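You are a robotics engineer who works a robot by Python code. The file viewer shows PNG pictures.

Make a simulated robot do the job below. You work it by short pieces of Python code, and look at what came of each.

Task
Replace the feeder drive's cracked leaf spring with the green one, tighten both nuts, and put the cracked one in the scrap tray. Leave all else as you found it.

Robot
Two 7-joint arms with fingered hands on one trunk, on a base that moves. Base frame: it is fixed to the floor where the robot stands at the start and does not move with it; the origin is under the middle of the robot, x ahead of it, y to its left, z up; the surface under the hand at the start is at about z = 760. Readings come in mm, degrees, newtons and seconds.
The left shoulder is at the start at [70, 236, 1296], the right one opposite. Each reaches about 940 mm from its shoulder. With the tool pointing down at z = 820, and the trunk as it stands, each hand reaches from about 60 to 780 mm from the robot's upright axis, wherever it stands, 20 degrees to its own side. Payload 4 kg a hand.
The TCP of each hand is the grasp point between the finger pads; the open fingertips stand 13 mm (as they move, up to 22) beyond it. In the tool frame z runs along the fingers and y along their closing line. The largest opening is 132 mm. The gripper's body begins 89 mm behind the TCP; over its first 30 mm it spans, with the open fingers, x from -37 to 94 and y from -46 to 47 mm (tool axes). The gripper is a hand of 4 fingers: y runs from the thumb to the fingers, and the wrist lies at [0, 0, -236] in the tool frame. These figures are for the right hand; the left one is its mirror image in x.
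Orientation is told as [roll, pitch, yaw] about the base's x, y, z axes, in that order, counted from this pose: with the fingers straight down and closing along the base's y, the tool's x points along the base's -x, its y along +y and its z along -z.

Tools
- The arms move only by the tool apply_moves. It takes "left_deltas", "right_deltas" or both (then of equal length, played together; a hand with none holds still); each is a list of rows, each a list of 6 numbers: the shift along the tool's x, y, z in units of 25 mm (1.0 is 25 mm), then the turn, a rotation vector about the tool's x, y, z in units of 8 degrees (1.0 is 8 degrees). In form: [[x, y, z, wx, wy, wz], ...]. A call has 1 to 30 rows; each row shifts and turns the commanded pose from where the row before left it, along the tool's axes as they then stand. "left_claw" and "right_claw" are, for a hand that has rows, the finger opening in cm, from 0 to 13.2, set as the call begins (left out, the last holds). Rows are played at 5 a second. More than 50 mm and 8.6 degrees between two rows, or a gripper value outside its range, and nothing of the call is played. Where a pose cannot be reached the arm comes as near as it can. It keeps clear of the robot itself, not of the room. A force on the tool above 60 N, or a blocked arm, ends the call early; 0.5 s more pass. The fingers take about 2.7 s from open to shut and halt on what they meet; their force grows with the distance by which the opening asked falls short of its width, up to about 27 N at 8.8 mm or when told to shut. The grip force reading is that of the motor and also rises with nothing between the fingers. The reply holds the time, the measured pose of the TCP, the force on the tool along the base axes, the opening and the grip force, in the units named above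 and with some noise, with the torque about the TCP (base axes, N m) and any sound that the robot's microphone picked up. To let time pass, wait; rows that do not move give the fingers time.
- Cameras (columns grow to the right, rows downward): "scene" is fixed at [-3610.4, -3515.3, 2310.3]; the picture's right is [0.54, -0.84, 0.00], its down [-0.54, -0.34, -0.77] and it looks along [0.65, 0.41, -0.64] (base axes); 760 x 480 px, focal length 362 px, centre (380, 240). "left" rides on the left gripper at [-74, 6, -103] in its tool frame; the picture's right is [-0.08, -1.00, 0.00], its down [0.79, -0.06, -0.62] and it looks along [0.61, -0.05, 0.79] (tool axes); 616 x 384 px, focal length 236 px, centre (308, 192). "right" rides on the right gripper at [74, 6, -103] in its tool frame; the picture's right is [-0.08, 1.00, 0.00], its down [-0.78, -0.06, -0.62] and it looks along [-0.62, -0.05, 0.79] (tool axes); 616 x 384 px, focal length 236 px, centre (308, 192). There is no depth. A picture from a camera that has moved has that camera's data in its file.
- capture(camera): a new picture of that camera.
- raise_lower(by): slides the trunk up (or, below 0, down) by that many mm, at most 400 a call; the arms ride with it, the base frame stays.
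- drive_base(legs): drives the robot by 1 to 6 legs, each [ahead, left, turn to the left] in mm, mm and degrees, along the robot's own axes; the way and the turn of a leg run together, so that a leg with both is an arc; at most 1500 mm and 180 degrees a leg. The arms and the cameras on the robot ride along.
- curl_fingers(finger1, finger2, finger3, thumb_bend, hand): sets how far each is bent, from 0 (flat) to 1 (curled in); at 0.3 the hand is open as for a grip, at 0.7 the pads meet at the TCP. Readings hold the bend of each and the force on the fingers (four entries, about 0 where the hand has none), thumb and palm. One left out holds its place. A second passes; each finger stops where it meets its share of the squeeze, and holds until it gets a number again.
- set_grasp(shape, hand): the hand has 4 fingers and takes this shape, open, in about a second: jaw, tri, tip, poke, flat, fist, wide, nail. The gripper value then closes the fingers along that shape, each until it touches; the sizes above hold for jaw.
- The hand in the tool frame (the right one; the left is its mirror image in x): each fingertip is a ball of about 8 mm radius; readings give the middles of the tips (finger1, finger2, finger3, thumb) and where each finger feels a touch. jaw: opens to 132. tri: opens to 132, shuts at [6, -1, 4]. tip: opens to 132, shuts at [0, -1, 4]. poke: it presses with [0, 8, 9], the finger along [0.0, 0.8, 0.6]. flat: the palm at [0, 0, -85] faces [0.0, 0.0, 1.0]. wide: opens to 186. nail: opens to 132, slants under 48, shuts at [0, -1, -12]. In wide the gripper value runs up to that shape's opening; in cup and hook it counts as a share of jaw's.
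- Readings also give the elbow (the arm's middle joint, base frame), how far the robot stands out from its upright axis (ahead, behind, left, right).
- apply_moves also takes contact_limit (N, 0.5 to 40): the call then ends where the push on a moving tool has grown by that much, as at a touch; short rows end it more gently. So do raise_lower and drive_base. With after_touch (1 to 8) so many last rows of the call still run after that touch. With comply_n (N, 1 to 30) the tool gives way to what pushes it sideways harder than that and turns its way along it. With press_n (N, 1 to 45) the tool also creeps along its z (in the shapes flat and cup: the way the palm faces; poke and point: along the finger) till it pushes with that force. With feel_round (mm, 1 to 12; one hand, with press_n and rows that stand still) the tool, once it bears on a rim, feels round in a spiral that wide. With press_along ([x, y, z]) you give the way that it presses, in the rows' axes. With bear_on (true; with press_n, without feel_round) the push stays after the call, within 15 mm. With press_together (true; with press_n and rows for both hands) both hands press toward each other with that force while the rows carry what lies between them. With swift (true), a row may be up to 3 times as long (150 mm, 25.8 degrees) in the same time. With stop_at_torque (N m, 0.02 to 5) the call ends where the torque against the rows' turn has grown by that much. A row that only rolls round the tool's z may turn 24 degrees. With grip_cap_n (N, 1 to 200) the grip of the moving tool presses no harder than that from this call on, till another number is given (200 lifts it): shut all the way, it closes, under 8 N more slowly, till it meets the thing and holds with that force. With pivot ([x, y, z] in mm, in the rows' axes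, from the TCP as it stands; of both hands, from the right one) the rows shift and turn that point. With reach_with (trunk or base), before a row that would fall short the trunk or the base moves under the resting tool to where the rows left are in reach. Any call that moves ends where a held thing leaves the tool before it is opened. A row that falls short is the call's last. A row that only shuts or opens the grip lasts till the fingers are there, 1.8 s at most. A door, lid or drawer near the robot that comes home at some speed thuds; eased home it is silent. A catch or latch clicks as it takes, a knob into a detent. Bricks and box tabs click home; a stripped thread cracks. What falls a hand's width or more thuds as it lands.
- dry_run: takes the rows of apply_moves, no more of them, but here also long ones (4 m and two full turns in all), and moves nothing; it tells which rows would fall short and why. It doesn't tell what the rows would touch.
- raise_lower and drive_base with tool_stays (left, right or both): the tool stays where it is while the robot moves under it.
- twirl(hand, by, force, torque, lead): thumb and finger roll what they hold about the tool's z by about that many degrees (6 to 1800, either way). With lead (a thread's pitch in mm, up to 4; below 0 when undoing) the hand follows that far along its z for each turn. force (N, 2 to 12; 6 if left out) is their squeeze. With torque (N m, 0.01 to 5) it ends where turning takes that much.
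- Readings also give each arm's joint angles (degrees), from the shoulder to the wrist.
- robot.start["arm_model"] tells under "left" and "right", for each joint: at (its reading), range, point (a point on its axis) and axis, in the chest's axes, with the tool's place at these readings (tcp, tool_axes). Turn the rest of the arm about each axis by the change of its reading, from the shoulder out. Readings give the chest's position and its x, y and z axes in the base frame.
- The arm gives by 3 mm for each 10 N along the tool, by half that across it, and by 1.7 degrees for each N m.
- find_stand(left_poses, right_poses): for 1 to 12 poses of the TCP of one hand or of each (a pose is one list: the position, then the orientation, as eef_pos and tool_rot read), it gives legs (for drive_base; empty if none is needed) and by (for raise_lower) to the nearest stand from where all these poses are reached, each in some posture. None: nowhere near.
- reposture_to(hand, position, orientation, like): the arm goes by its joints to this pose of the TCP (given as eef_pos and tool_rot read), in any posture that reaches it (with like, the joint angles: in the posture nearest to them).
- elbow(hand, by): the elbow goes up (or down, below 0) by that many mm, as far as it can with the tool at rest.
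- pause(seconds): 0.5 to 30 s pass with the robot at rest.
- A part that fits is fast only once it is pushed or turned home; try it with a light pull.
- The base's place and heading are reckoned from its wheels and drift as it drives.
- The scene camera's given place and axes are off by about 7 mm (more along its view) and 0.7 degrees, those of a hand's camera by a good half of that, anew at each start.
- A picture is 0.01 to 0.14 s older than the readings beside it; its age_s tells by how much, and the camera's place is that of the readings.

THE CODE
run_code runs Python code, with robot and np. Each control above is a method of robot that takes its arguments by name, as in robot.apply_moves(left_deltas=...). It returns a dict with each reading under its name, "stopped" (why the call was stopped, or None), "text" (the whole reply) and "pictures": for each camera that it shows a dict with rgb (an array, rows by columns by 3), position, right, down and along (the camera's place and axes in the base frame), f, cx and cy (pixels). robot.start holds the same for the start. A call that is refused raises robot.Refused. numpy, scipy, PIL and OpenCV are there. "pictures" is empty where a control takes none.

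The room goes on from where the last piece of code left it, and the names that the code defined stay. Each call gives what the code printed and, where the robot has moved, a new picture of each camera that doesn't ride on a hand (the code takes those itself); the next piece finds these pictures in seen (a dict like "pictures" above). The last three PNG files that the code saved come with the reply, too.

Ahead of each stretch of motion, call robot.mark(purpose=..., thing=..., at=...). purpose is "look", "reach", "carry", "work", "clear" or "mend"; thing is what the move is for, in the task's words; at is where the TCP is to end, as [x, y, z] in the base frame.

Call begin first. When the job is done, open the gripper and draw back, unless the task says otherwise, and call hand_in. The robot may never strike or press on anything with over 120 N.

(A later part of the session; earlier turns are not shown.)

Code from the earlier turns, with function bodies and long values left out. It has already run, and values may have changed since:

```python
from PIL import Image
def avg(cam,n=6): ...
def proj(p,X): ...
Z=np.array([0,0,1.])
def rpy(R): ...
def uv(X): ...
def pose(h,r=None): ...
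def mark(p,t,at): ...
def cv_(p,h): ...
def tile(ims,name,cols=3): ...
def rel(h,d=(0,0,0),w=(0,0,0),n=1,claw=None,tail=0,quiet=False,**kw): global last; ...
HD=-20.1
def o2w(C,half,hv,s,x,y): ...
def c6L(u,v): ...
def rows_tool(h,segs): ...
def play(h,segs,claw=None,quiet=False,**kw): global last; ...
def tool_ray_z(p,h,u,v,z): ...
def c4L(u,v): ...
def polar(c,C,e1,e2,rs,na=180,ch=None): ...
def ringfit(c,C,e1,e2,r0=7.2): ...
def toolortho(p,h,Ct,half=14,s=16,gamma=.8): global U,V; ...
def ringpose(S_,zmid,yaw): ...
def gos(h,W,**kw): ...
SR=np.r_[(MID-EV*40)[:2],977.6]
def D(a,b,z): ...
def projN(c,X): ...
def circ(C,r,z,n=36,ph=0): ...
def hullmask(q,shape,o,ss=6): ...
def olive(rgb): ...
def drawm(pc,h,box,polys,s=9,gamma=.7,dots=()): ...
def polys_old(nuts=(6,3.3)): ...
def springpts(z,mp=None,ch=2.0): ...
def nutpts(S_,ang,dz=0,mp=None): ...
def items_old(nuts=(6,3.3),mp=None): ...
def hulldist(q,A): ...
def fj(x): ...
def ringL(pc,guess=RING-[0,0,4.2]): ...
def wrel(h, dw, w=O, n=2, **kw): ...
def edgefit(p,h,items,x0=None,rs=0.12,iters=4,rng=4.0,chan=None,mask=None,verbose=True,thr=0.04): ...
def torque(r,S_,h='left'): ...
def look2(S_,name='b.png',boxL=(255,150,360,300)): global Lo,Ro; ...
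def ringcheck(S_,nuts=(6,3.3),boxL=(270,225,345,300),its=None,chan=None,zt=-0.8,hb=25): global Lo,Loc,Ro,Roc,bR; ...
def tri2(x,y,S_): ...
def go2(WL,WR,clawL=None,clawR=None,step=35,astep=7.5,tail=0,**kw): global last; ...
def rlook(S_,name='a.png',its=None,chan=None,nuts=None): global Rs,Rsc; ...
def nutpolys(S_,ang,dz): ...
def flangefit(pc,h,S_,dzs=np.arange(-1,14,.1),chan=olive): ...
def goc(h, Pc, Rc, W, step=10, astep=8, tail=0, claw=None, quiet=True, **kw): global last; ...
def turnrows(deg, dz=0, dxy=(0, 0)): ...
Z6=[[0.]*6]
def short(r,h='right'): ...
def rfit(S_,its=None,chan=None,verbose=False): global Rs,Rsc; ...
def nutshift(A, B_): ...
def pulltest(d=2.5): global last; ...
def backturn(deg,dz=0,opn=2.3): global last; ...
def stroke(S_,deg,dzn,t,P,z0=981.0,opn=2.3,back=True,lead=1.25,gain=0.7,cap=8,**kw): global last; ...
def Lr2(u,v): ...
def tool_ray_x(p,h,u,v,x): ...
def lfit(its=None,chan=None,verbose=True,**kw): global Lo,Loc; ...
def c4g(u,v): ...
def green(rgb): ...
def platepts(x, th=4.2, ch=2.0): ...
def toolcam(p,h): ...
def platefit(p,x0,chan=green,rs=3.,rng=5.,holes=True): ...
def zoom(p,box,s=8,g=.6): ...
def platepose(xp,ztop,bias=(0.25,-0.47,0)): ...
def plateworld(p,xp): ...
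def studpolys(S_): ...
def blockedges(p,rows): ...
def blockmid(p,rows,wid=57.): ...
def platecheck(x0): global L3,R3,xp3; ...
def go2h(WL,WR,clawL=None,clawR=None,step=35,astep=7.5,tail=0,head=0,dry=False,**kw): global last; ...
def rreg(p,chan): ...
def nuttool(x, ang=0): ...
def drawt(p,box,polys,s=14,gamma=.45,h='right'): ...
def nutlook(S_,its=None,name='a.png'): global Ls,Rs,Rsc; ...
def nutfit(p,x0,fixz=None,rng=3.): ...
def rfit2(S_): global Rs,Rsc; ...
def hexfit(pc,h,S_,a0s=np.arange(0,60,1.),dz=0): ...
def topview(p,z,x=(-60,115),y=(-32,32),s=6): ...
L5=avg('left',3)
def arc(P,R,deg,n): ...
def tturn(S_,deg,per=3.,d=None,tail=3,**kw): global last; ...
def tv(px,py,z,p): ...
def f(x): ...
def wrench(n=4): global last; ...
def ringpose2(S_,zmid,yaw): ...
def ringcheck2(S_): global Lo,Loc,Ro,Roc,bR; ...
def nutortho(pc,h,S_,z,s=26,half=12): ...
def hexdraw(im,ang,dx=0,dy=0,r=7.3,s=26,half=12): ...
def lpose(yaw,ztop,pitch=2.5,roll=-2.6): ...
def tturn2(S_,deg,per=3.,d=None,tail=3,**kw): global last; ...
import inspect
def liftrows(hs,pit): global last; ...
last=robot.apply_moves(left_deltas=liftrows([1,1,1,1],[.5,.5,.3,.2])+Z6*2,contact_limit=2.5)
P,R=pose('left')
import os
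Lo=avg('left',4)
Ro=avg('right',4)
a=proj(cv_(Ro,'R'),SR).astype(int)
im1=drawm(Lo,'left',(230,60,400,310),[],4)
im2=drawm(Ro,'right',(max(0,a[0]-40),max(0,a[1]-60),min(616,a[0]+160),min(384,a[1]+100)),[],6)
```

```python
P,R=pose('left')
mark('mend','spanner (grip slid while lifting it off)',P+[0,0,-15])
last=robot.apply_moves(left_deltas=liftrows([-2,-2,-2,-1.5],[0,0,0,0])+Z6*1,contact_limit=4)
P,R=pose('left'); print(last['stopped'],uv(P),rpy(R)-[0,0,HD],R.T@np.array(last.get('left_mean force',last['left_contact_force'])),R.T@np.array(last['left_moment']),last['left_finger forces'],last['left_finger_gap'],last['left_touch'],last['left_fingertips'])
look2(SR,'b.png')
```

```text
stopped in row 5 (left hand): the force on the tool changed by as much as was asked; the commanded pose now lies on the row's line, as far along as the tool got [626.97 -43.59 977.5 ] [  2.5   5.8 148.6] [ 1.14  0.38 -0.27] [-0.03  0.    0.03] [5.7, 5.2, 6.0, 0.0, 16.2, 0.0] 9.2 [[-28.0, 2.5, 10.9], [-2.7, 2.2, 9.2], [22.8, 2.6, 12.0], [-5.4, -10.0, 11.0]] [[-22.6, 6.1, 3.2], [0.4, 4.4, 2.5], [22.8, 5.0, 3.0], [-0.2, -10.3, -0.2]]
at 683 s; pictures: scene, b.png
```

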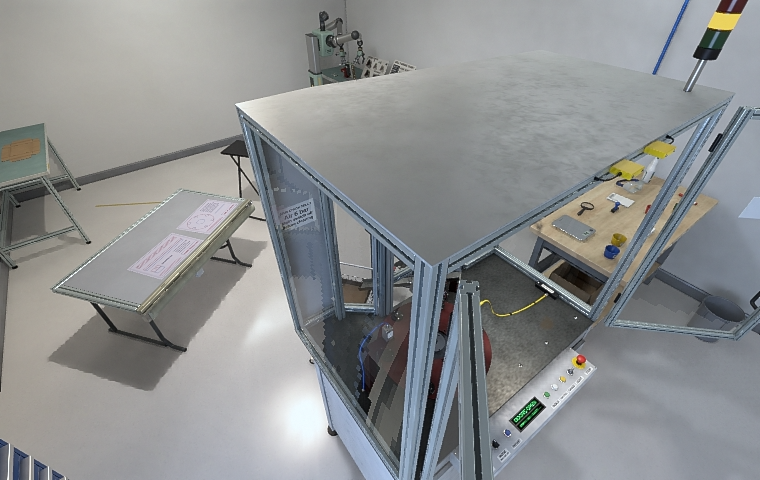

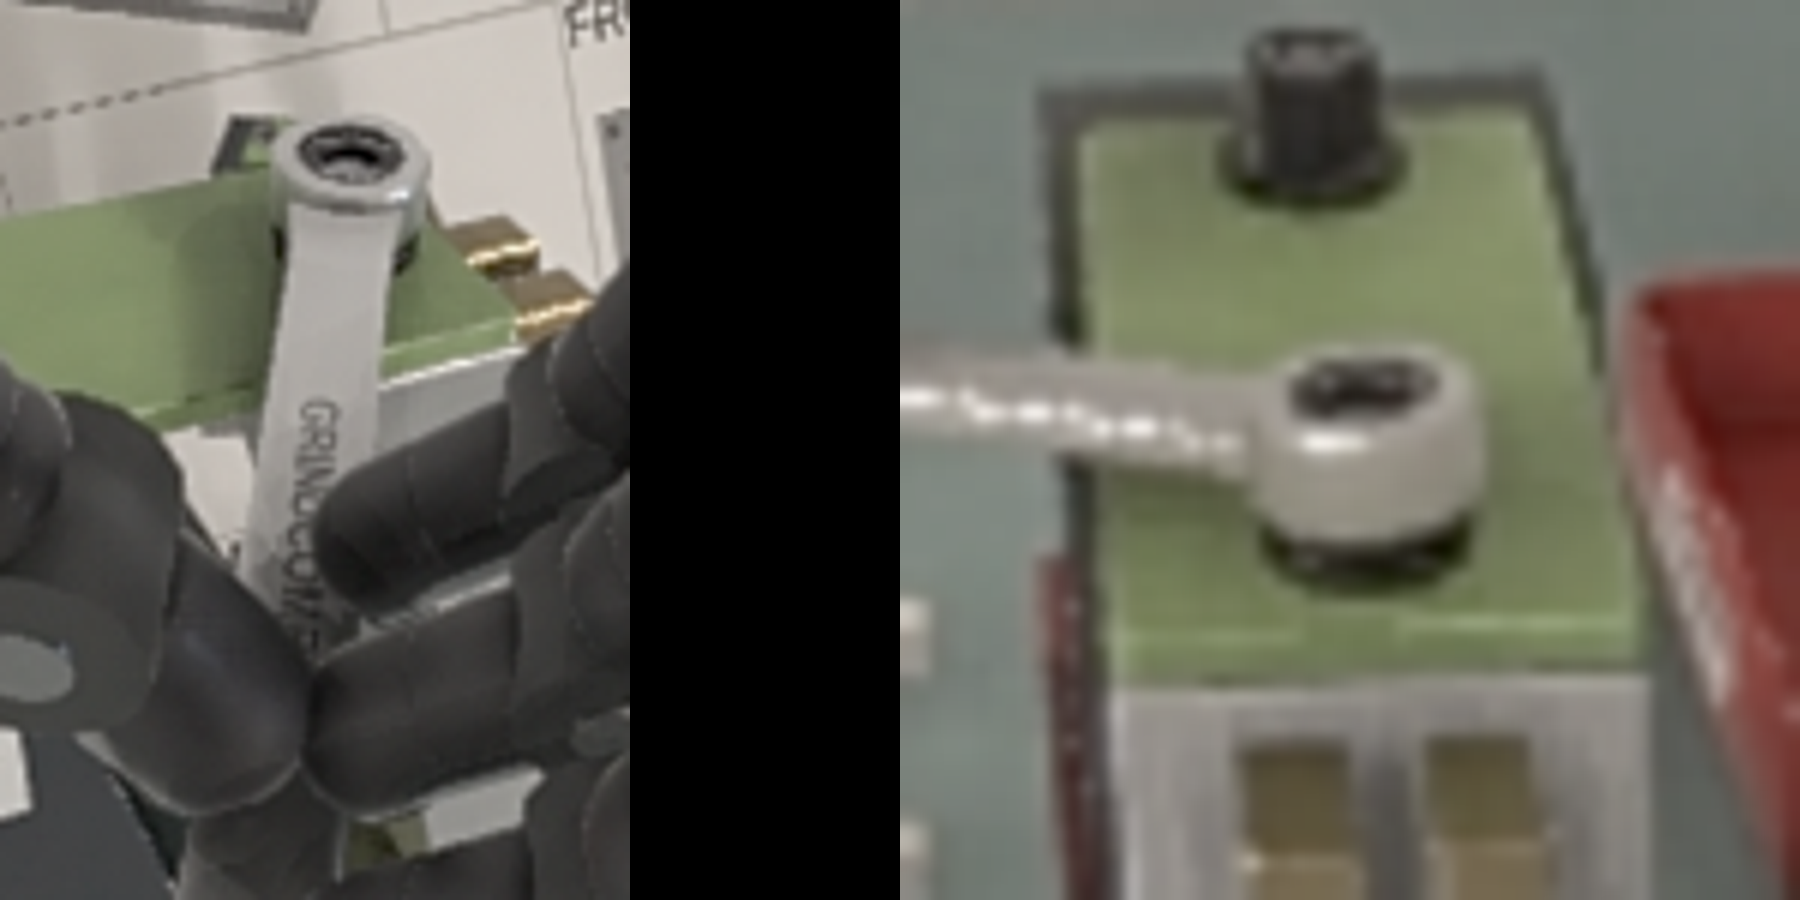

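```python
print(last['right_fingertips'],last['right_finger_gap'])
last=robot.apply_moves(left_deltas=Z6*2,left_claw=2.6)
P,R=pose('left'); print(last['stopped'],uv(P),rpy(R)-[0,0,HD],R.T@np.array(last.get('left_mean force',last['left_contact_force'])),last['left_finger forces'],last['left_finger_gap'],last.get('left_touch'),last['left_fingertips'])
Lo=avg('left',4); Ro=avg('right',4)
tile([topview(Lo,12.),topview(L5,3.)],'d.png',1)
a=proj(cv_(Ro,'R'),SR).astype(int)
drawm(Ro,'right',(a[0]-30,a[1]-25,a[0]+110,a[1]+45),[],10).save('e.png')
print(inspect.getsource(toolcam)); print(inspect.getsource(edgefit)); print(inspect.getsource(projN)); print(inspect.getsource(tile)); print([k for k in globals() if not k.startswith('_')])
```

```text
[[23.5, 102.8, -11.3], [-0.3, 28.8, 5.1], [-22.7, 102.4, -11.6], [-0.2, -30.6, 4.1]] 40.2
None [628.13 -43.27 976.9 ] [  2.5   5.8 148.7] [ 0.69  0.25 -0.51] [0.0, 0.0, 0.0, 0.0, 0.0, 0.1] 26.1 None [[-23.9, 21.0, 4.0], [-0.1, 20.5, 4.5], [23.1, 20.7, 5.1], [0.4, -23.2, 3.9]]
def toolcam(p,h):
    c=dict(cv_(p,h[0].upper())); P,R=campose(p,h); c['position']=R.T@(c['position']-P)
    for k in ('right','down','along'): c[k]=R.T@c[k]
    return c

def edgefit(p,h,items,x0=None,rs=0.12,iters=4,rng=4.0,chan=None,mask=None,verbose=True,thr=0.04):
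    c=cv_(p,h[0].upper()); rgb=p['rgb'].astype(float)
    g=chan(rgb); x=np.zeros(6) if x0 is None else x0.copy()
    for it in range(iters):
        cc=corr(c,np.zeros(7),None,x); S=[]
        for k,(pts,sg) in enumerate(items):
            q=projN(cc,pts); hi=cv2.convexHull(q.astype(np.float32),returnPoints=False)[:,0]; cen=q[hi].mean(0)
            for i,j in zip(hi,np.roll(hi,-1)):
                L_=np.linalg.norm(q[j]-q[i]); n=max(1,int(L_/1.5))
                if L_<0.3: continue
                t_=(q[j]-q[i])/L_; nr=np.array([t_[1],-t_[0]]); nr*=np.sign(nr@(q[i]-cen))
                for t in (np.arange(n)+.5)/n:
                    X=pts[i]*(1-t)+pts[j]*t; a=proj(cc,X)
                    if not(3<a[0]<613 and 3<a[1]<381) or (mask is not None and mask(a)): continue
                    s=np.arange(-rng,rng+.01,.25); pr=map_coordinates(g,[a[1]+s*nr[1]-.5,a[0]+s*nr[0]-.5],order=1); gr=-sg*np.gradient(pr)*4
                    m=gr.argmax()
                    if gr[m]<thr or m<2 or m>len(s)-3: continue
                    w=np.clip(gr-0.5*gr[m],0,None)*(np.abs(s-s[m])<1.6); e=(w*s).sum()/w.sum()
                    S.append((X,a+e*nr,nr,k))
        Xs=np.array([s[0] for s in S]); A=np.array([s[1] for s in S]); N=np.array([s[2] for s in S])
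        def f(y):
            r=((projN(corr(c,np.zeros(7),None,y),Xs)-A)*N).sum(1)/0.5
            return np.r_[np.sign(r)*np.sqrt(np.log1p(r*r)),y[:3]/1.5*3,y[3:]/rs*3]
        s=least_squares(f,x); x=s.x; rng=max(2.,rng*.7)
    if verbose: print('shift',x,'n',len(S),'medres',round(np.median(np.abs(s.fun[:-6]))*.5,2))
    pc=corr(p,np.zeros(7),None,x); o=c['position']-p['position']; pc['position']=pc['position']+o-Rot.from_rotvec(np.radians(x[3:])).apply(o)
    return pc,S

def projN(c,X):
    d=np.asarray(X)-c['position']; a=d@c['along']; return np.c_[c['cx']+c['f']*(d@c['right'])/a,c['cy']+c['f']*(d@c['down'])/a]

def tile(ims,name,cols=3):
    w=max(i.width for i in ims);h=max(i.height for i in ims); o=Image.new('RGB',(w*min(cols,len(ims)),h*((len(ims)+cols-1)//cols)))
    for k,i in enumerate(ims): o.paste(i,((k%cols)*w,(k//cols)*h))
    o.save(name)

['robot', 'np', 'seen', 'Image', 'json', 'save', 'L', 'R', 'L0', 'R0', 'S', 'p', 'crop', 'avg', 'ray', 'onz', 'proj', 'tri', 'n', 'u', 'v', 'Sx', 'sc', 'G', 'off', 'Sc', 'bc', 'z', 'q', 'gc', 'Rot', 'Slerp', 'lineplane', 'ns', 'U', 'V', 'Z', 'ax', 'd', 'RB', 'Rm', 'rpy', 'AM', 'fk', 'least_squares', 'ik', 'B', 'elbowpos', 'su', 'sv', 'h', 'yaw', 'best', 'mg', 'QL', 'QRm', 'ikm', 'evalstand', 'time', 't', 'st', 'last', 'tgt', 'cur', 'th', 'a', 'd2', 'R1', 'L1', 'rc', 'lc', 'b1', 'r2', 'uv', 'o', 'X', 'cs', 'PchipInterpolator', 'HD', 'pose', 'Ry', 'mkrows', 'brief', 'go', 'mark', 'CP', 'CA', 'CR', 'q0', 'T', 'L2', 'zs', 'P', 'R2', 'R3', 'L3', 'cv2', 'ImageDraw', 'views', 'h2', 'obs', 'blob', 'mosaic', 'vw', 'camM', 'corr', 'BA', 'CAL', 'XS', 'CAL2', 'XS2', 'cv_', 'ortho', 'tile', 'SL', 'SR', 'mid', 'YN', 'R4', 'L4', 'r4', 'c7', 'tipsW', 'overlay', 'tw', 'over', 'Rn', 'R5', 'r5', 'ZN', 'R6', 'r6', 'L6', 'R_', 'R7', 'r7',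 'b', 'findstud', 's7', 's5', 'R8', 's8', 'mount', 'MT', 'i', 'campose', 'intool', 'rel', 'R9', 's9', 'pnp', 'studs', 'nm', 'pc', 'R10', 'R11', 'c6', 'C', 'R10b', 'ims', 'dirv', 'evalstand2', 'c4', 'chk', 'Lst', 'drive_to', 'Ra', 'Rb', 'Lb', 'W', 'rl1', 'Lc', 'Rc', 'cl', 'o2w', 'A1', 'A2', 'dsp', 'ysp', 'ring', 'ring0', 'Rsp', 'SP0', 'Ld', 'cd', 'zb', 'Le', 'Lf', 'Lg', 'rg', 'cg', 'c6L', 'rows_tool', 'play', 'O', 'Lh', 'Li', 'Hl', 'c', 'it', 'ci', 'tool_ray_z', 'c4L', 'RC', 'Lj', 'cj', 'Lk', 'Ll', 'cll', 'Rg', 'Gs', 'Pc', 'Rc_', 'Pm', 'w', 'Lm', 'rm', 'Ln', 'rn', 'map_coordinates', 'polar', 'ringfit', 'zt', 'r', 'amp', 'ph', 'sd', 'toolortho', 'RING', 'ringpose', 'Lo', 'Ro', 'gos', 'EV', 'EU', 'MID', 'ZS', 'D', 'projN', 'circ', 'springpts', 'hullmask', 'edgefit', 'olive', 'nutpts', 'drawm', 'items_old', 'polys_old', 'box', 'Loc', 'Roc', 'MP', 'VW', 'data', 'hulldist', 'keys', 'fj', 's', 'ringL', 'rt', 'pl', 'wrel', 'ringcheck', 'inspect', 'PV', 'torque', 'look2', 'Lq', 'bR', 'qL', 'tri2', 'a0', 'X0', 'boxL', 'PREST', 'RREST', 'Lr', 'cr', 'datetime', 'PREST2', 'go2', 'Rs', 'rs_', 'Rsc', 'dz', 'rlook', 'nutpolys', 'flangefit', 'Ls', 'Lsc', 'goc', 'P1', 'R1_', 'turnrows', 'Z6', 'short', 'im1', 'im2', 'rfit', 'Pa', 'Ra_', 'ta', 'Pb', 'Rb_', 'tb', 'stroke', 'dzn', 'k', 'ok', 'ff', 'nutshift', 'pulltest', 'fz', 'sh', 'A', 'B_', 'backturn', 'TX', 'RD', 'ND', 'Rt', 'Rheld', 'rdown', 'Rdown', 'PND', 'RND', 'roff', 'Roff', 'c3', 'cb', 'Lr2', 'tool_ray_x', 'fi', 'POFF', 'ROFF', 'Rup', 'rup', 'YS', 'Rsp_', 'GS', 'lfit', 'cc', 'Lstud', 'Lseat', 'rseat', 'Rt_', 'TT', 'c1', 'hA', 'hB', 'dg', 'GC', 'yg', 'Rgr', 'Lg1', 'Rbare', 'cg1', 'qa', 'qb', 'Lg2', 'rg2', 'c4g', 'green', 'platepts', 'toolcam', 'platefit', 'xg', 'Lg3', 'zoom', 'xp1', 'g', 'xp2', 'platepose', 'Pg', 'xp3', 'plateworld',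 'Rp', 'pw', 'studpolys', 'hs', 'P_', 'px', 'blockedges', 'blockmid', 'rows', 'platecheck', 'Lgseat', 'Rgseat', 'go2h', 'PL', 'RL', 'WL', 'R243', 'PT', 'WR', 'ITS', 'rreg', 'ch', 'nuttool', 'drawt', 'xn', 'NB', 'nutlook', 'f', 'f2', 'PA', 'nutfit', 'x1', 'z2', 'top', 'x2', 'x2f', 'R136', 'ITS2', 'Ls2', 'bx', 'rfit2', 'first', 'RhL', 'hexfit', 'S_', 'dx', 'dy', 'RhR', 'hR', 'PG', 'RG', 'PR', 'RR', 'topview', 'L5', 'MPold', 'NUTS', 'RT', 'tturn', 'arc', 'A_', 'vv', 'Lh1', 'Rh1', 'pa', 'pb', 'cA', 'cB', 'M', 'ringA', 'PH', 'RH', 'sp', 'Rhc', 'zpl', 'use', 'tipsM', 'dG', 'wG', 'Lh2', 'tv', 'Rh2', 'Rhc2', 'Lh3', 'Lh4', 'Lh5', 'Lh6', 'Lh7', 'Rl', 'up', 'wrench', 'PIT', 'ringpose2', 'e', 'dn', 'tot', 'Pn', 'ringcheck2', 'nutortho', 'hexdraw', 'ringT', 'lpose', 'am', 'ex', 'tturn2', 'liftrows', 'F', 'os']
at 684 s; pictures: scene, d.png, e.png
```

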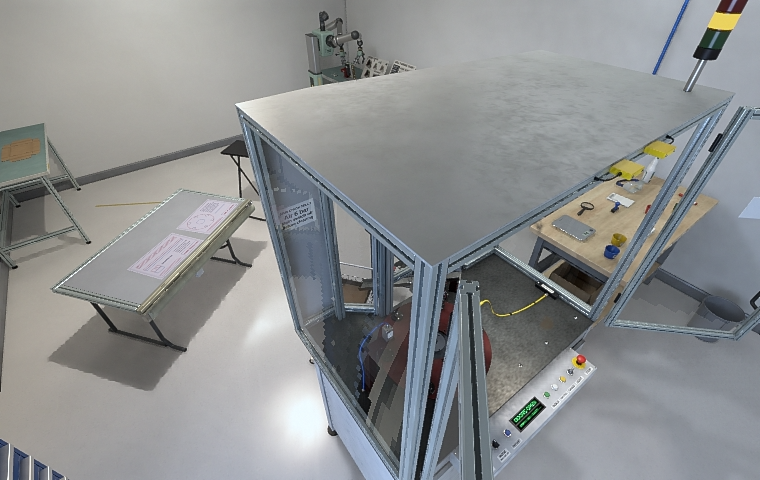

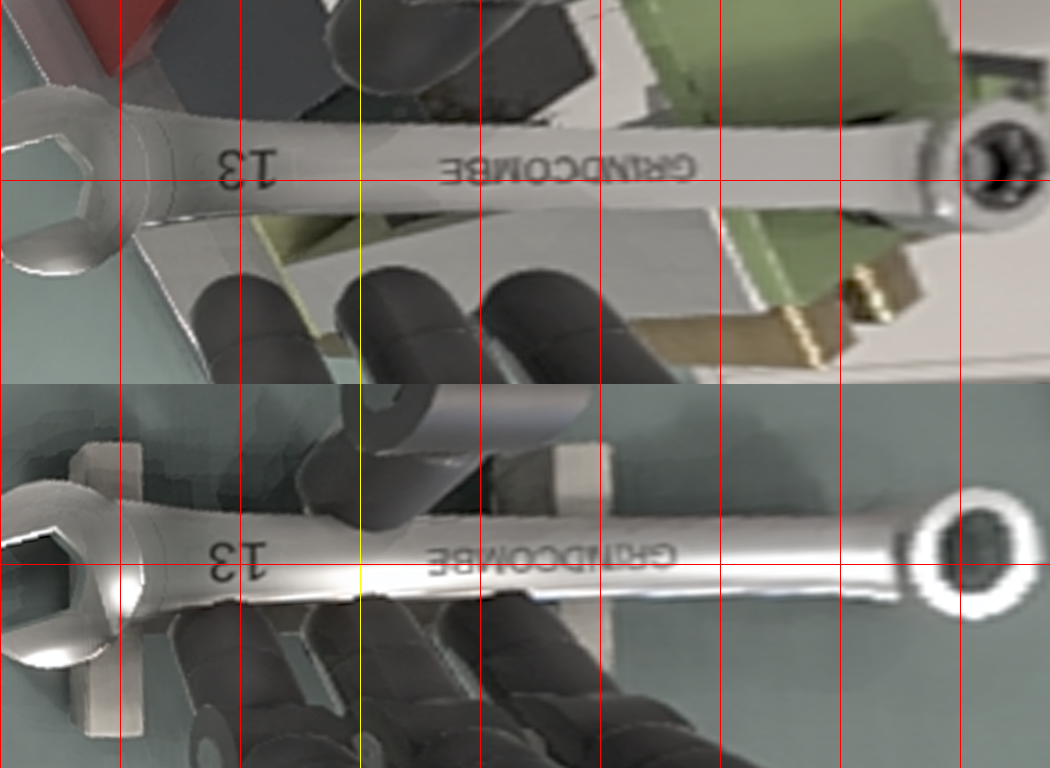

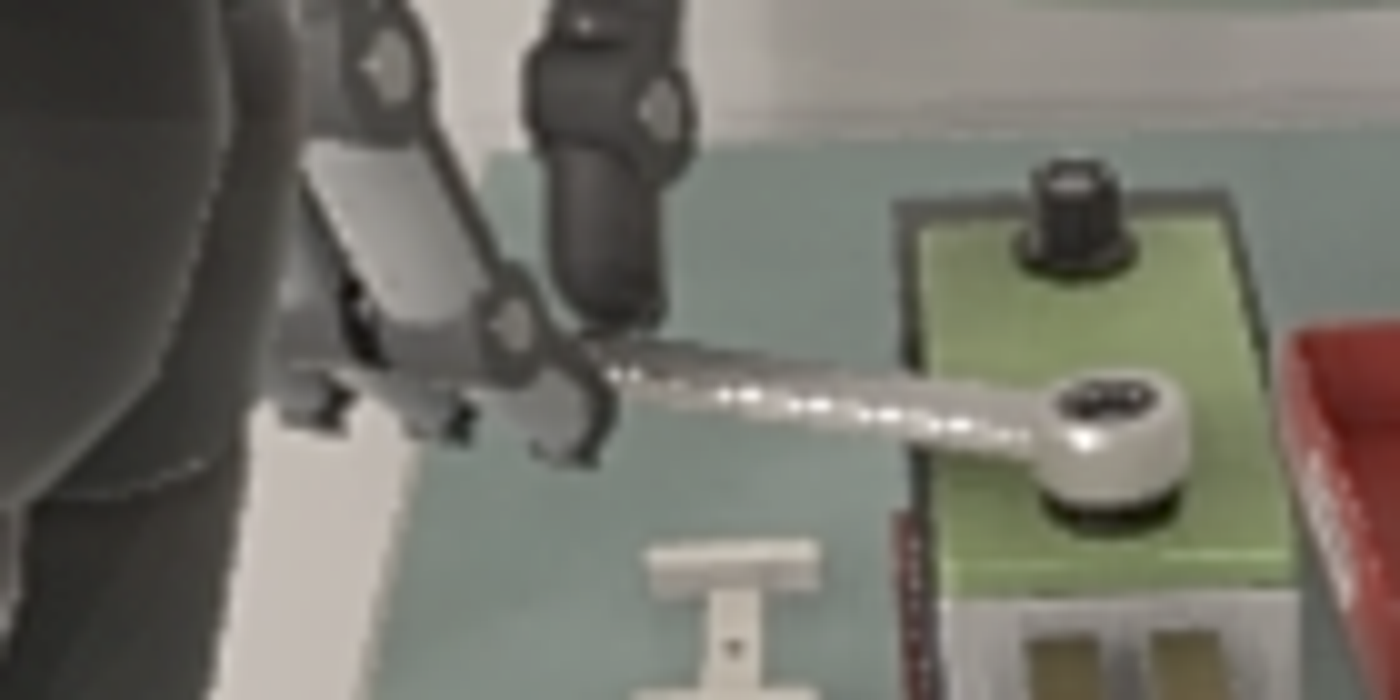

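```python
P,R=pose('left'); d=np.array([2.5,-0.7,7.8])
mark('mend','spanner (regrip its handle)',P+R@d)
rel('left',d=d,w=(0,-0.7,0.4),n=3,tail=2,quiet=True,contact_limit=4)
P,R=pose('left'); print(last['stopped'],uv(P),rpy(R)-[0,0,HD],R.T@np.array(last.get('left_mean force',last['left_contact_force'])),last['left_finger forces'],last['left_finger_gap'],last.get('left_touch'),last['left_fingertips'])
Lo=avg('left',4); Ro=avg('right',4)
tile([topview(Lo,3.),topview(L5,3.)],'d.png',1)
a=proj(cv_(Ro,'R'),SR).astype(int)
drawm(Ro,'right',(a[0]-30,a[1]-25,a[0]+110,a[1]+45),[],10).save('e.png')
```

```text
None [629.58 -45.19 967.9 ] [  2.4   5.2 148.2] [0.16 0.23 0.48] [0.1, 0.0, 0.0, 0.1, 0.2, 0.1] 26.3 None [[-23.9, 21.0, 4.0], [-0.1, 20.5, 4.5], [23.1, 20.7, 5.1], [0.4, -23.2, 3.9]]
at 686 s; pictures: scene, d.png, e.png
```

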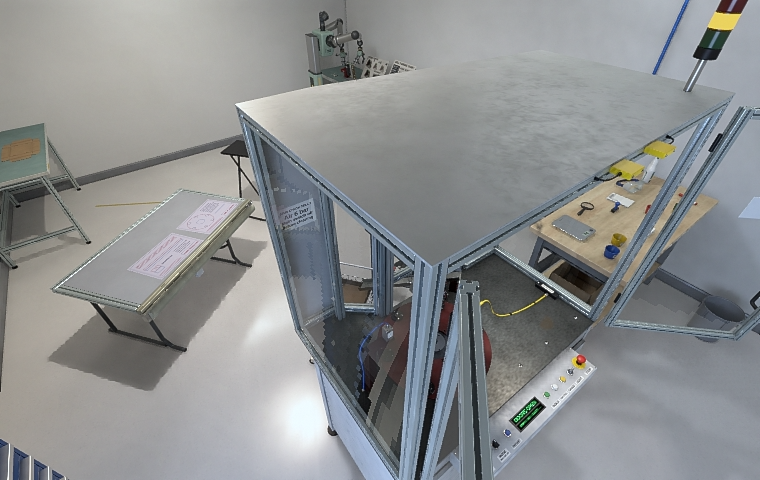

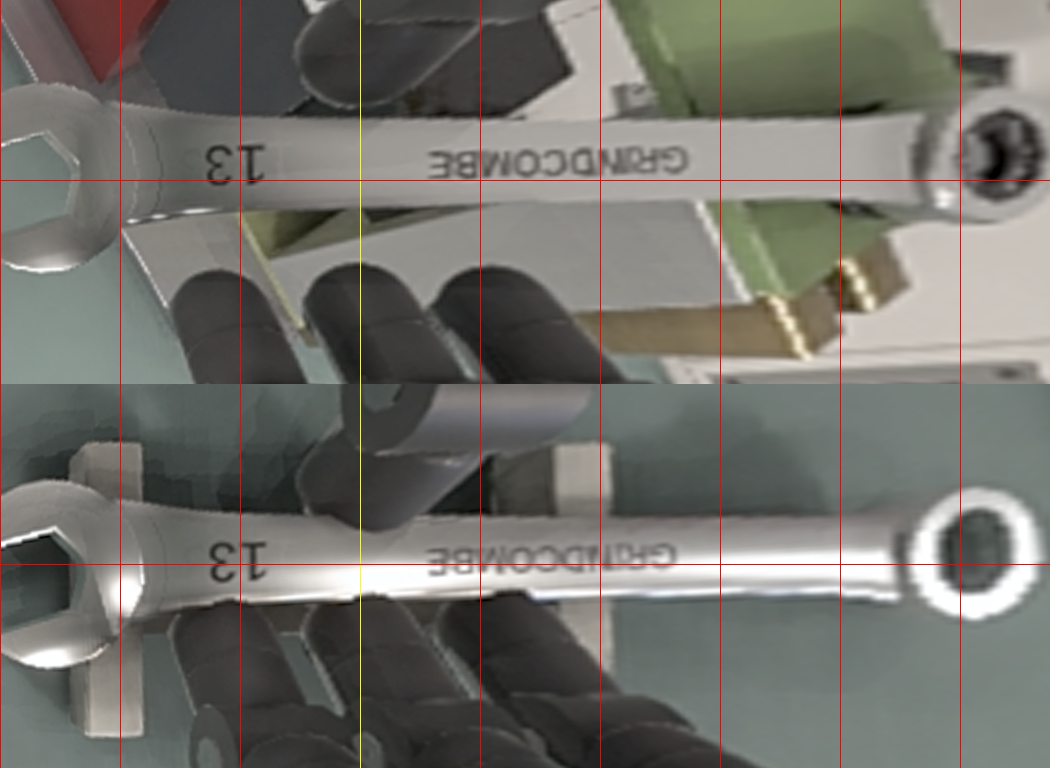

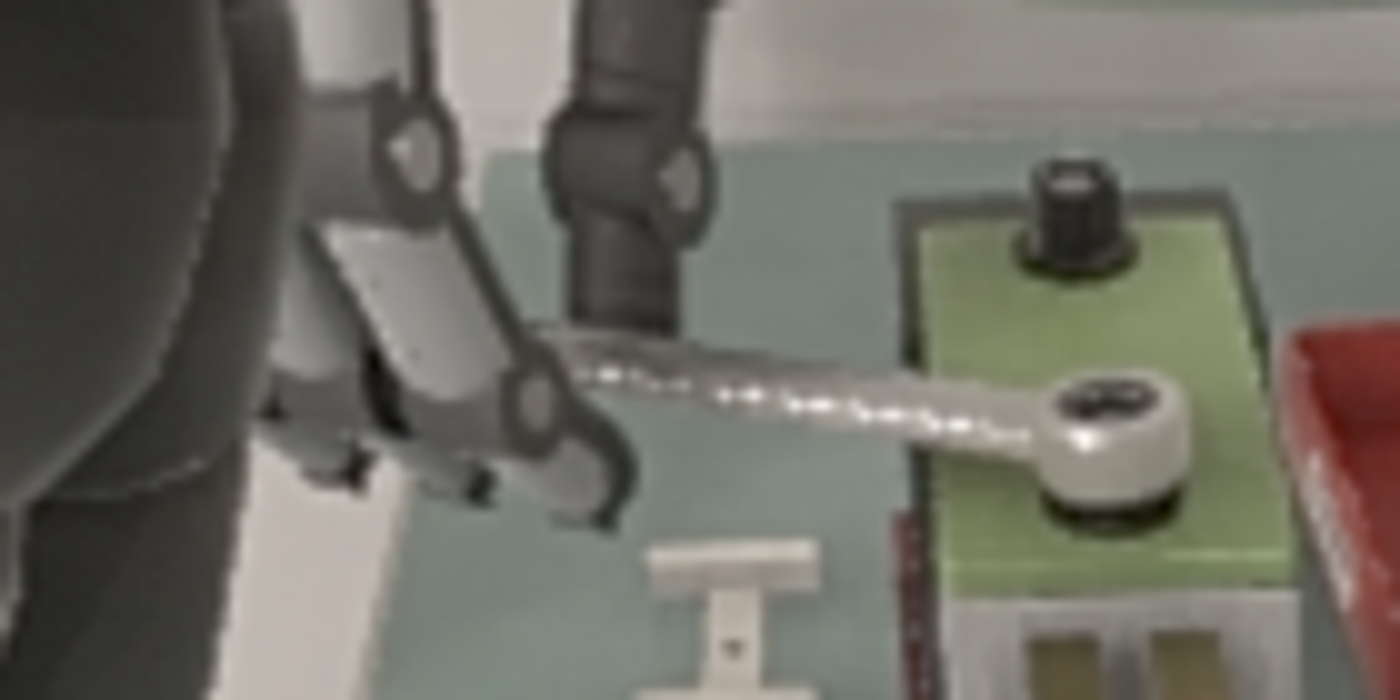

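```python
rel('left',d=(0,-1.8,-1.0),n=2,tail=1,quiet=True)
P,R=pose('left'); print(last['stopped'],uv(P),rpy(R)-[0,0,HD])
Lo=avg('left',4)
tile([topview(Lo,3.),topview(L5,3.)],'d.png',1)
```

```text
None [631.27 -43.72 971.2 ] [  2.4   5.3 148.2]
at 686 s; pictures: scene, d.png
```

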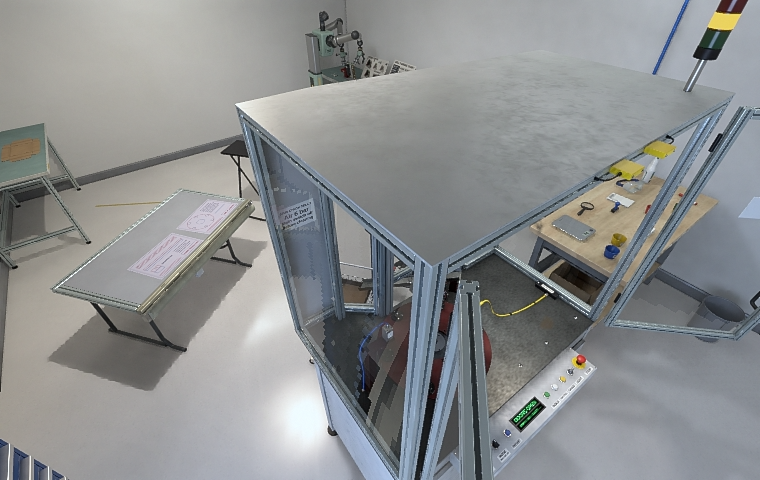

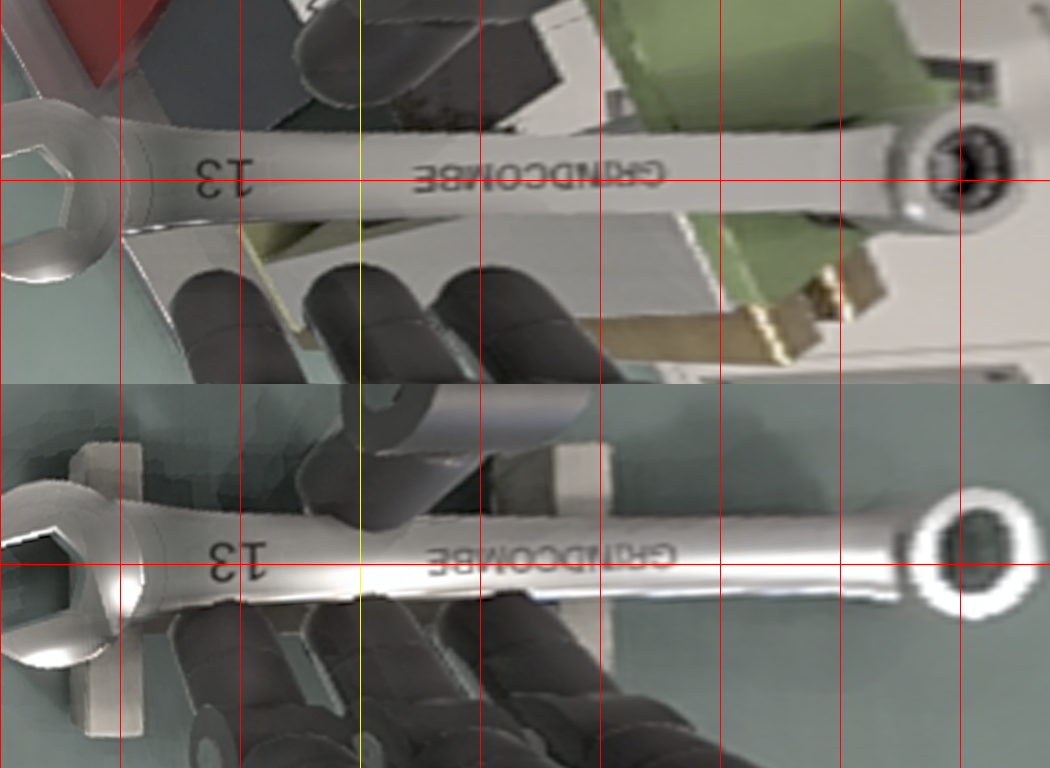

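```python
rel('left',d=(0,0,0.6),n=1,tail=1,quiet=True)
P,R=pose('left'); print(last['stopped'],uv(P),rpy(R)-[0,0,HD])
Lo=avg('left',4)
tile([topview(Lo,3.),topview(L5,3.)],'d.png',1)
```

```text
None [631.14 -43.66 969.6 ] [  2.2   5.1 148.2]
at 687 s; pictures: scene, d.png
```

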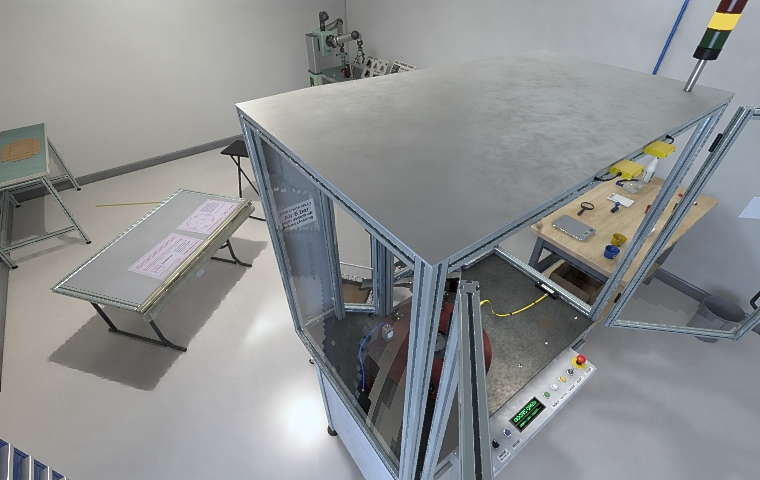

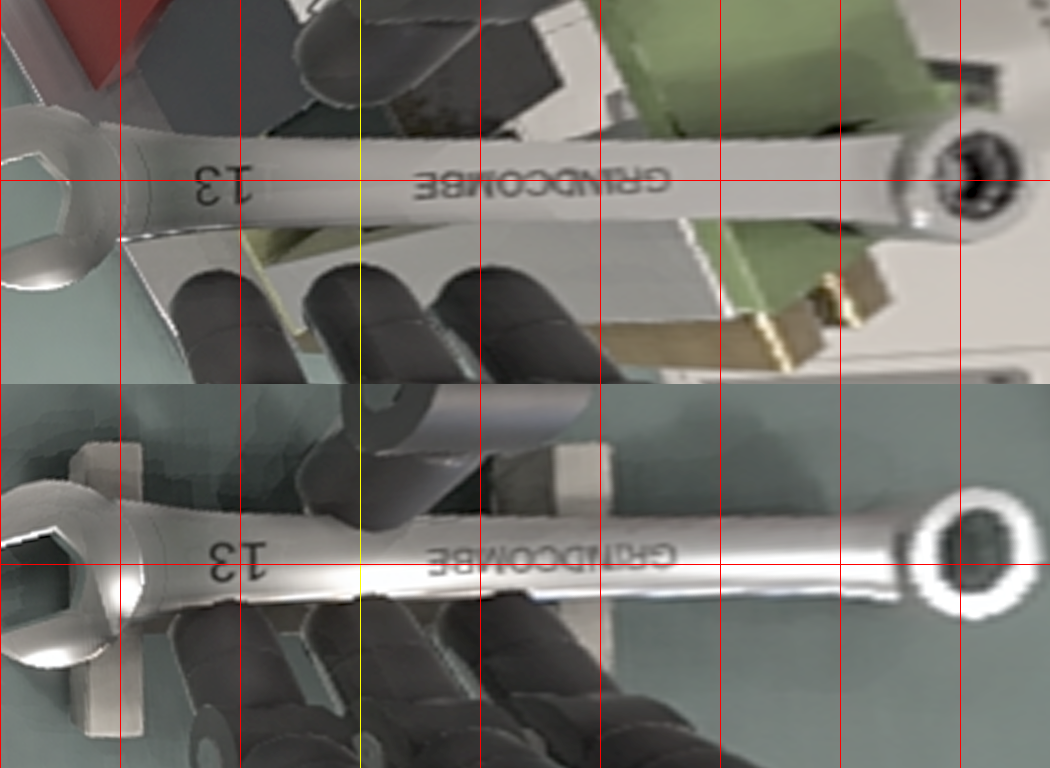

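```python
def st_():
    P,R=pose('left'); print('t',last['time_s'],last['stopped'],'uv',uv(P).round(1),'rpy',(rpy(R)-[0,0,HD]).round(1),'Ftool',(R.T@np.array(last.get('left_mean force',last['left_contact_force']))).round(2),'M',(R.T@np.array(last['left_moment'])).round(2),'\n ff',last['left_finger forces'],'gap',last['left_finger_gap'],'\n touch',last.get('left_touch'),'\n tips ',last['left_fingertips'])
def sidepic():
    global Lo,Ro
    Lo=avg('left',4); Ro=avg('right',4); a=proj(cv_(Ro,'R'),SR).astype(int)
    tile([topview(Lo,3.),drawm(Ro,'right',(a[0]-25,a[1]-20,a[0]+80,a[1]+25),[],10)],'d.png',1)
last=robot.apply_moves(left_deltas=Z6*8,left_claw=0,grip_cap_n=6); st_()
sidepic()
```

```text
t 689.2 None uv [631.2 -43.8 969.6] rpy [  2.2   5.1 148.2] Ftool [-0.02  0.15 -0.2 ] M [0. 0. 0.] 
 ff [2.5, 1.5, 2.1, 0.0, 6.2, 0.0] gap 8.8 
 touch [[-22.9, 6.9, 4.3], [-0.2, 5.9, 4.2], [23.1, 6.1, 5.4], [-0.1, -8.5, 4.2]] 
 tips  [[-22.7, 13.0, 6.7], [0.1, 12.5, 4.9], [23.3, 12.6, 6.3], [-0.1, -14.3, 3.0]]
at 689 s; pictures: scene, d.png
```

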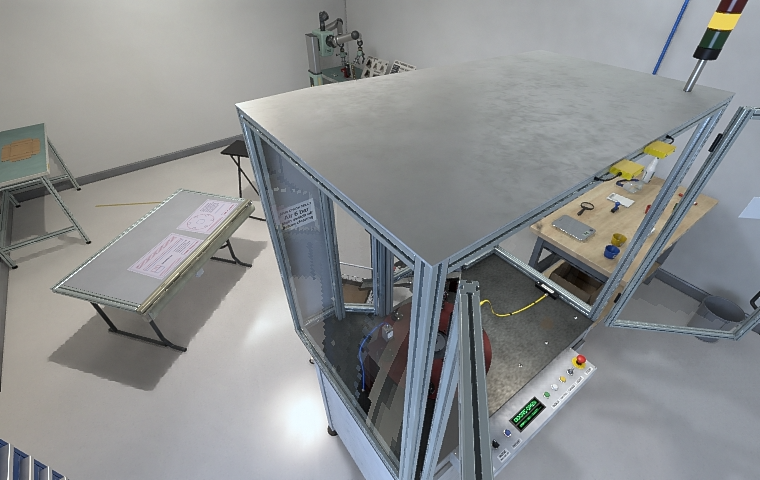

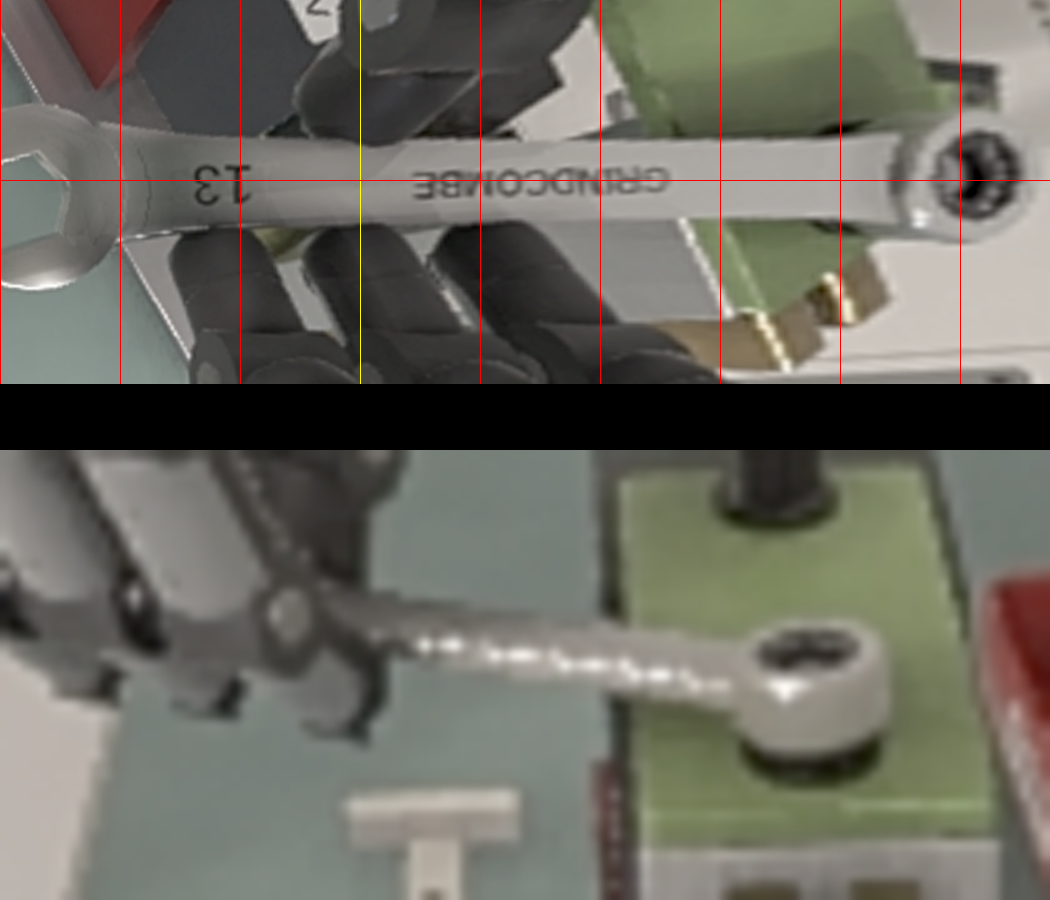

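```python
last=robot.apply_moves(left_deltas=Z6*3,left_claw=0,grip_cap_n=15); st_()
PV=[96.5,-2.5,4.0]
P,R=pose('left'); mark('clear','spanner off the right nut',P+[0,0,25])
up=R.T@Z
rows=[[0,0,0,0,-1.0/8,0]]*2+[[float(x) for x in np.r_[up*0.7/25,0,-0.8/8,0]]]*2+Z6*2
last=robot.apply_moves(left_deltas=rows,pivot=PV); st_()
sidepic()
```

```text
t 689.9 None uv [631.2 -43.8 969.5] rpy [  2.2   5.1 148.2] Ftool [ 0.18 -0.29 -0.08] M [-0.01 -0.01  0.01] 
 ff [4.9, 3.9, 4.8, 0.0, 13.6, 0.0] gap 9.9 
 touch [[-23.1, 6.4, 3.3], [0.5, 5.8, 3.1], [22.7, 6.3, 4.3], [0.0, -7.1, 2.7]] 
 tips  [[-23.4, 12.2, 5.2], [-0.8, 11.6, 5.3], [23.2, 11.7, 4.7], [-0.3, -15.3, 3.0]]
t 691.2 None uv [632.1 -42.4 975.8] rpy [  2.4   1.8 148.2] Ftool [-0.27 -0.08  0.48] M [ 0.01 -0.01 -0.02] 
 ff [4.4, 4.1, 4.8, 0.0, 13.4, 0.0] gap 9.9 
 touch [[-23.2, 6.6, 2.1], [0.7, 5.3, 2.4], [22.8, 5.7, 4.2], [-0.8, -7.8, 3.5]] 
 tips  [[-23.4, 12.2, 5.2], [1.0, 12.2, 4.5], [23.2, 11.7, 4.7], [-0.3, -15.3, 3.0]]
at 691 s; pictures: scene, d.png
```

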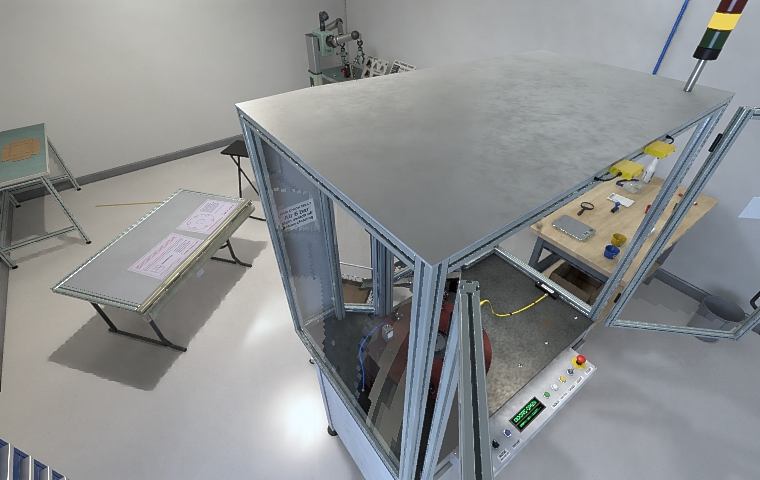

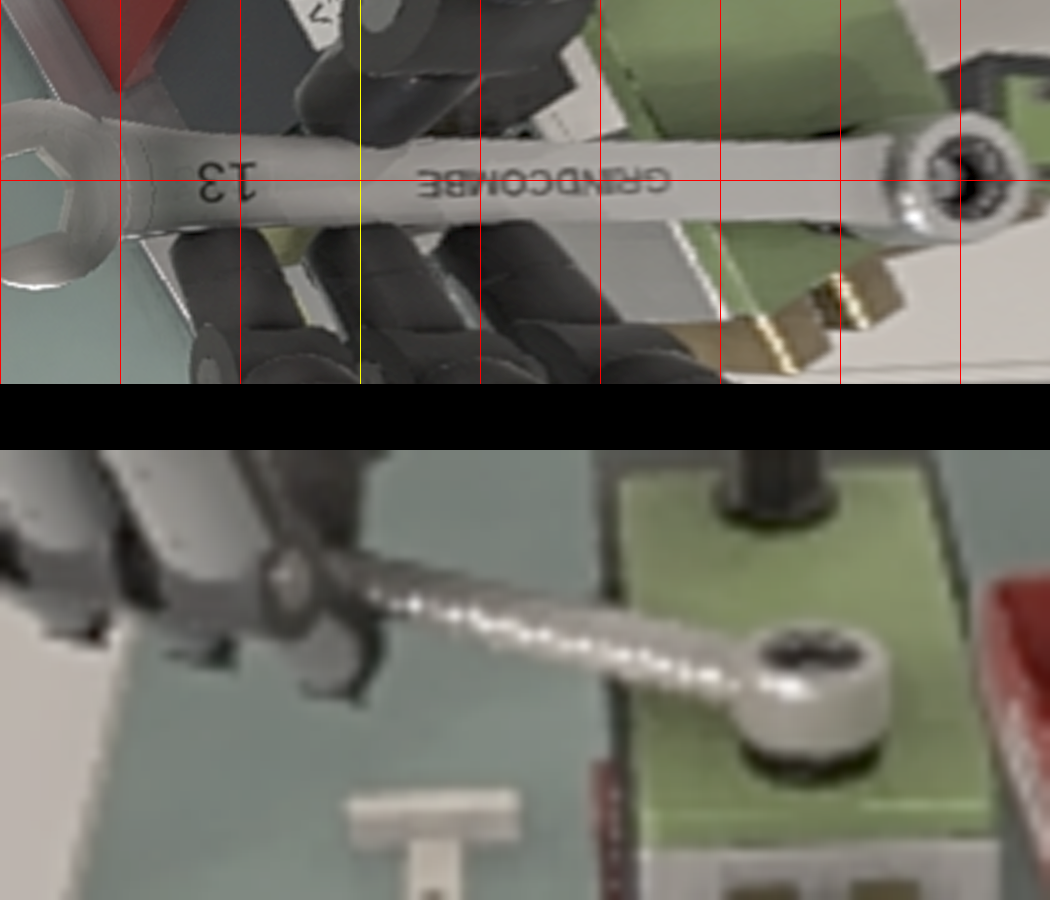

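```python
def wig(h,a=0.5,xs=(1,-1,-1,1),pit=0.):
    global last
    P,R=pose('left'); up=R.T@Z; ex=np.array([1.,0,0]); ex-=up*(ex@up)
    rows=[[float(x) for x in np.r_[(up*h/len(xs)+ex*a*s)/25,0,pit/len(xs)/8,0]] for s in xs]+Z6*2
    last=robot.apply_moves(left_deltas=rows); st_(); sidepic()
wig(2.4,0.45,xs=(-1,1,1,-1),pit=0.4)
```

```text
t 692.5 None uv [632.6 -42.7 976. ] rpy [  2.3   1.7 148.1] Ftool [-1.21 -1.66  7.35] M [0.01 0.01 0.06] 
 ff [2.0, 2.4, 5.0, 0.1, 10.1, 0.1] gap 7.6 
 touch [[-23.4, 9.0, -5.9], [0.2, 8.1, -4.4], [23.3, 8.0, -1.5], [1.2, -6.2, -3.9]] 
 tips  [[-22.7, 7.0, 2.9], [-0.3, 9.0, 3.6], [22.9, 10.2, 4.6], [-0.5, -10.1, 1.8]]
at 693 s; pictures: scene, d.png
```

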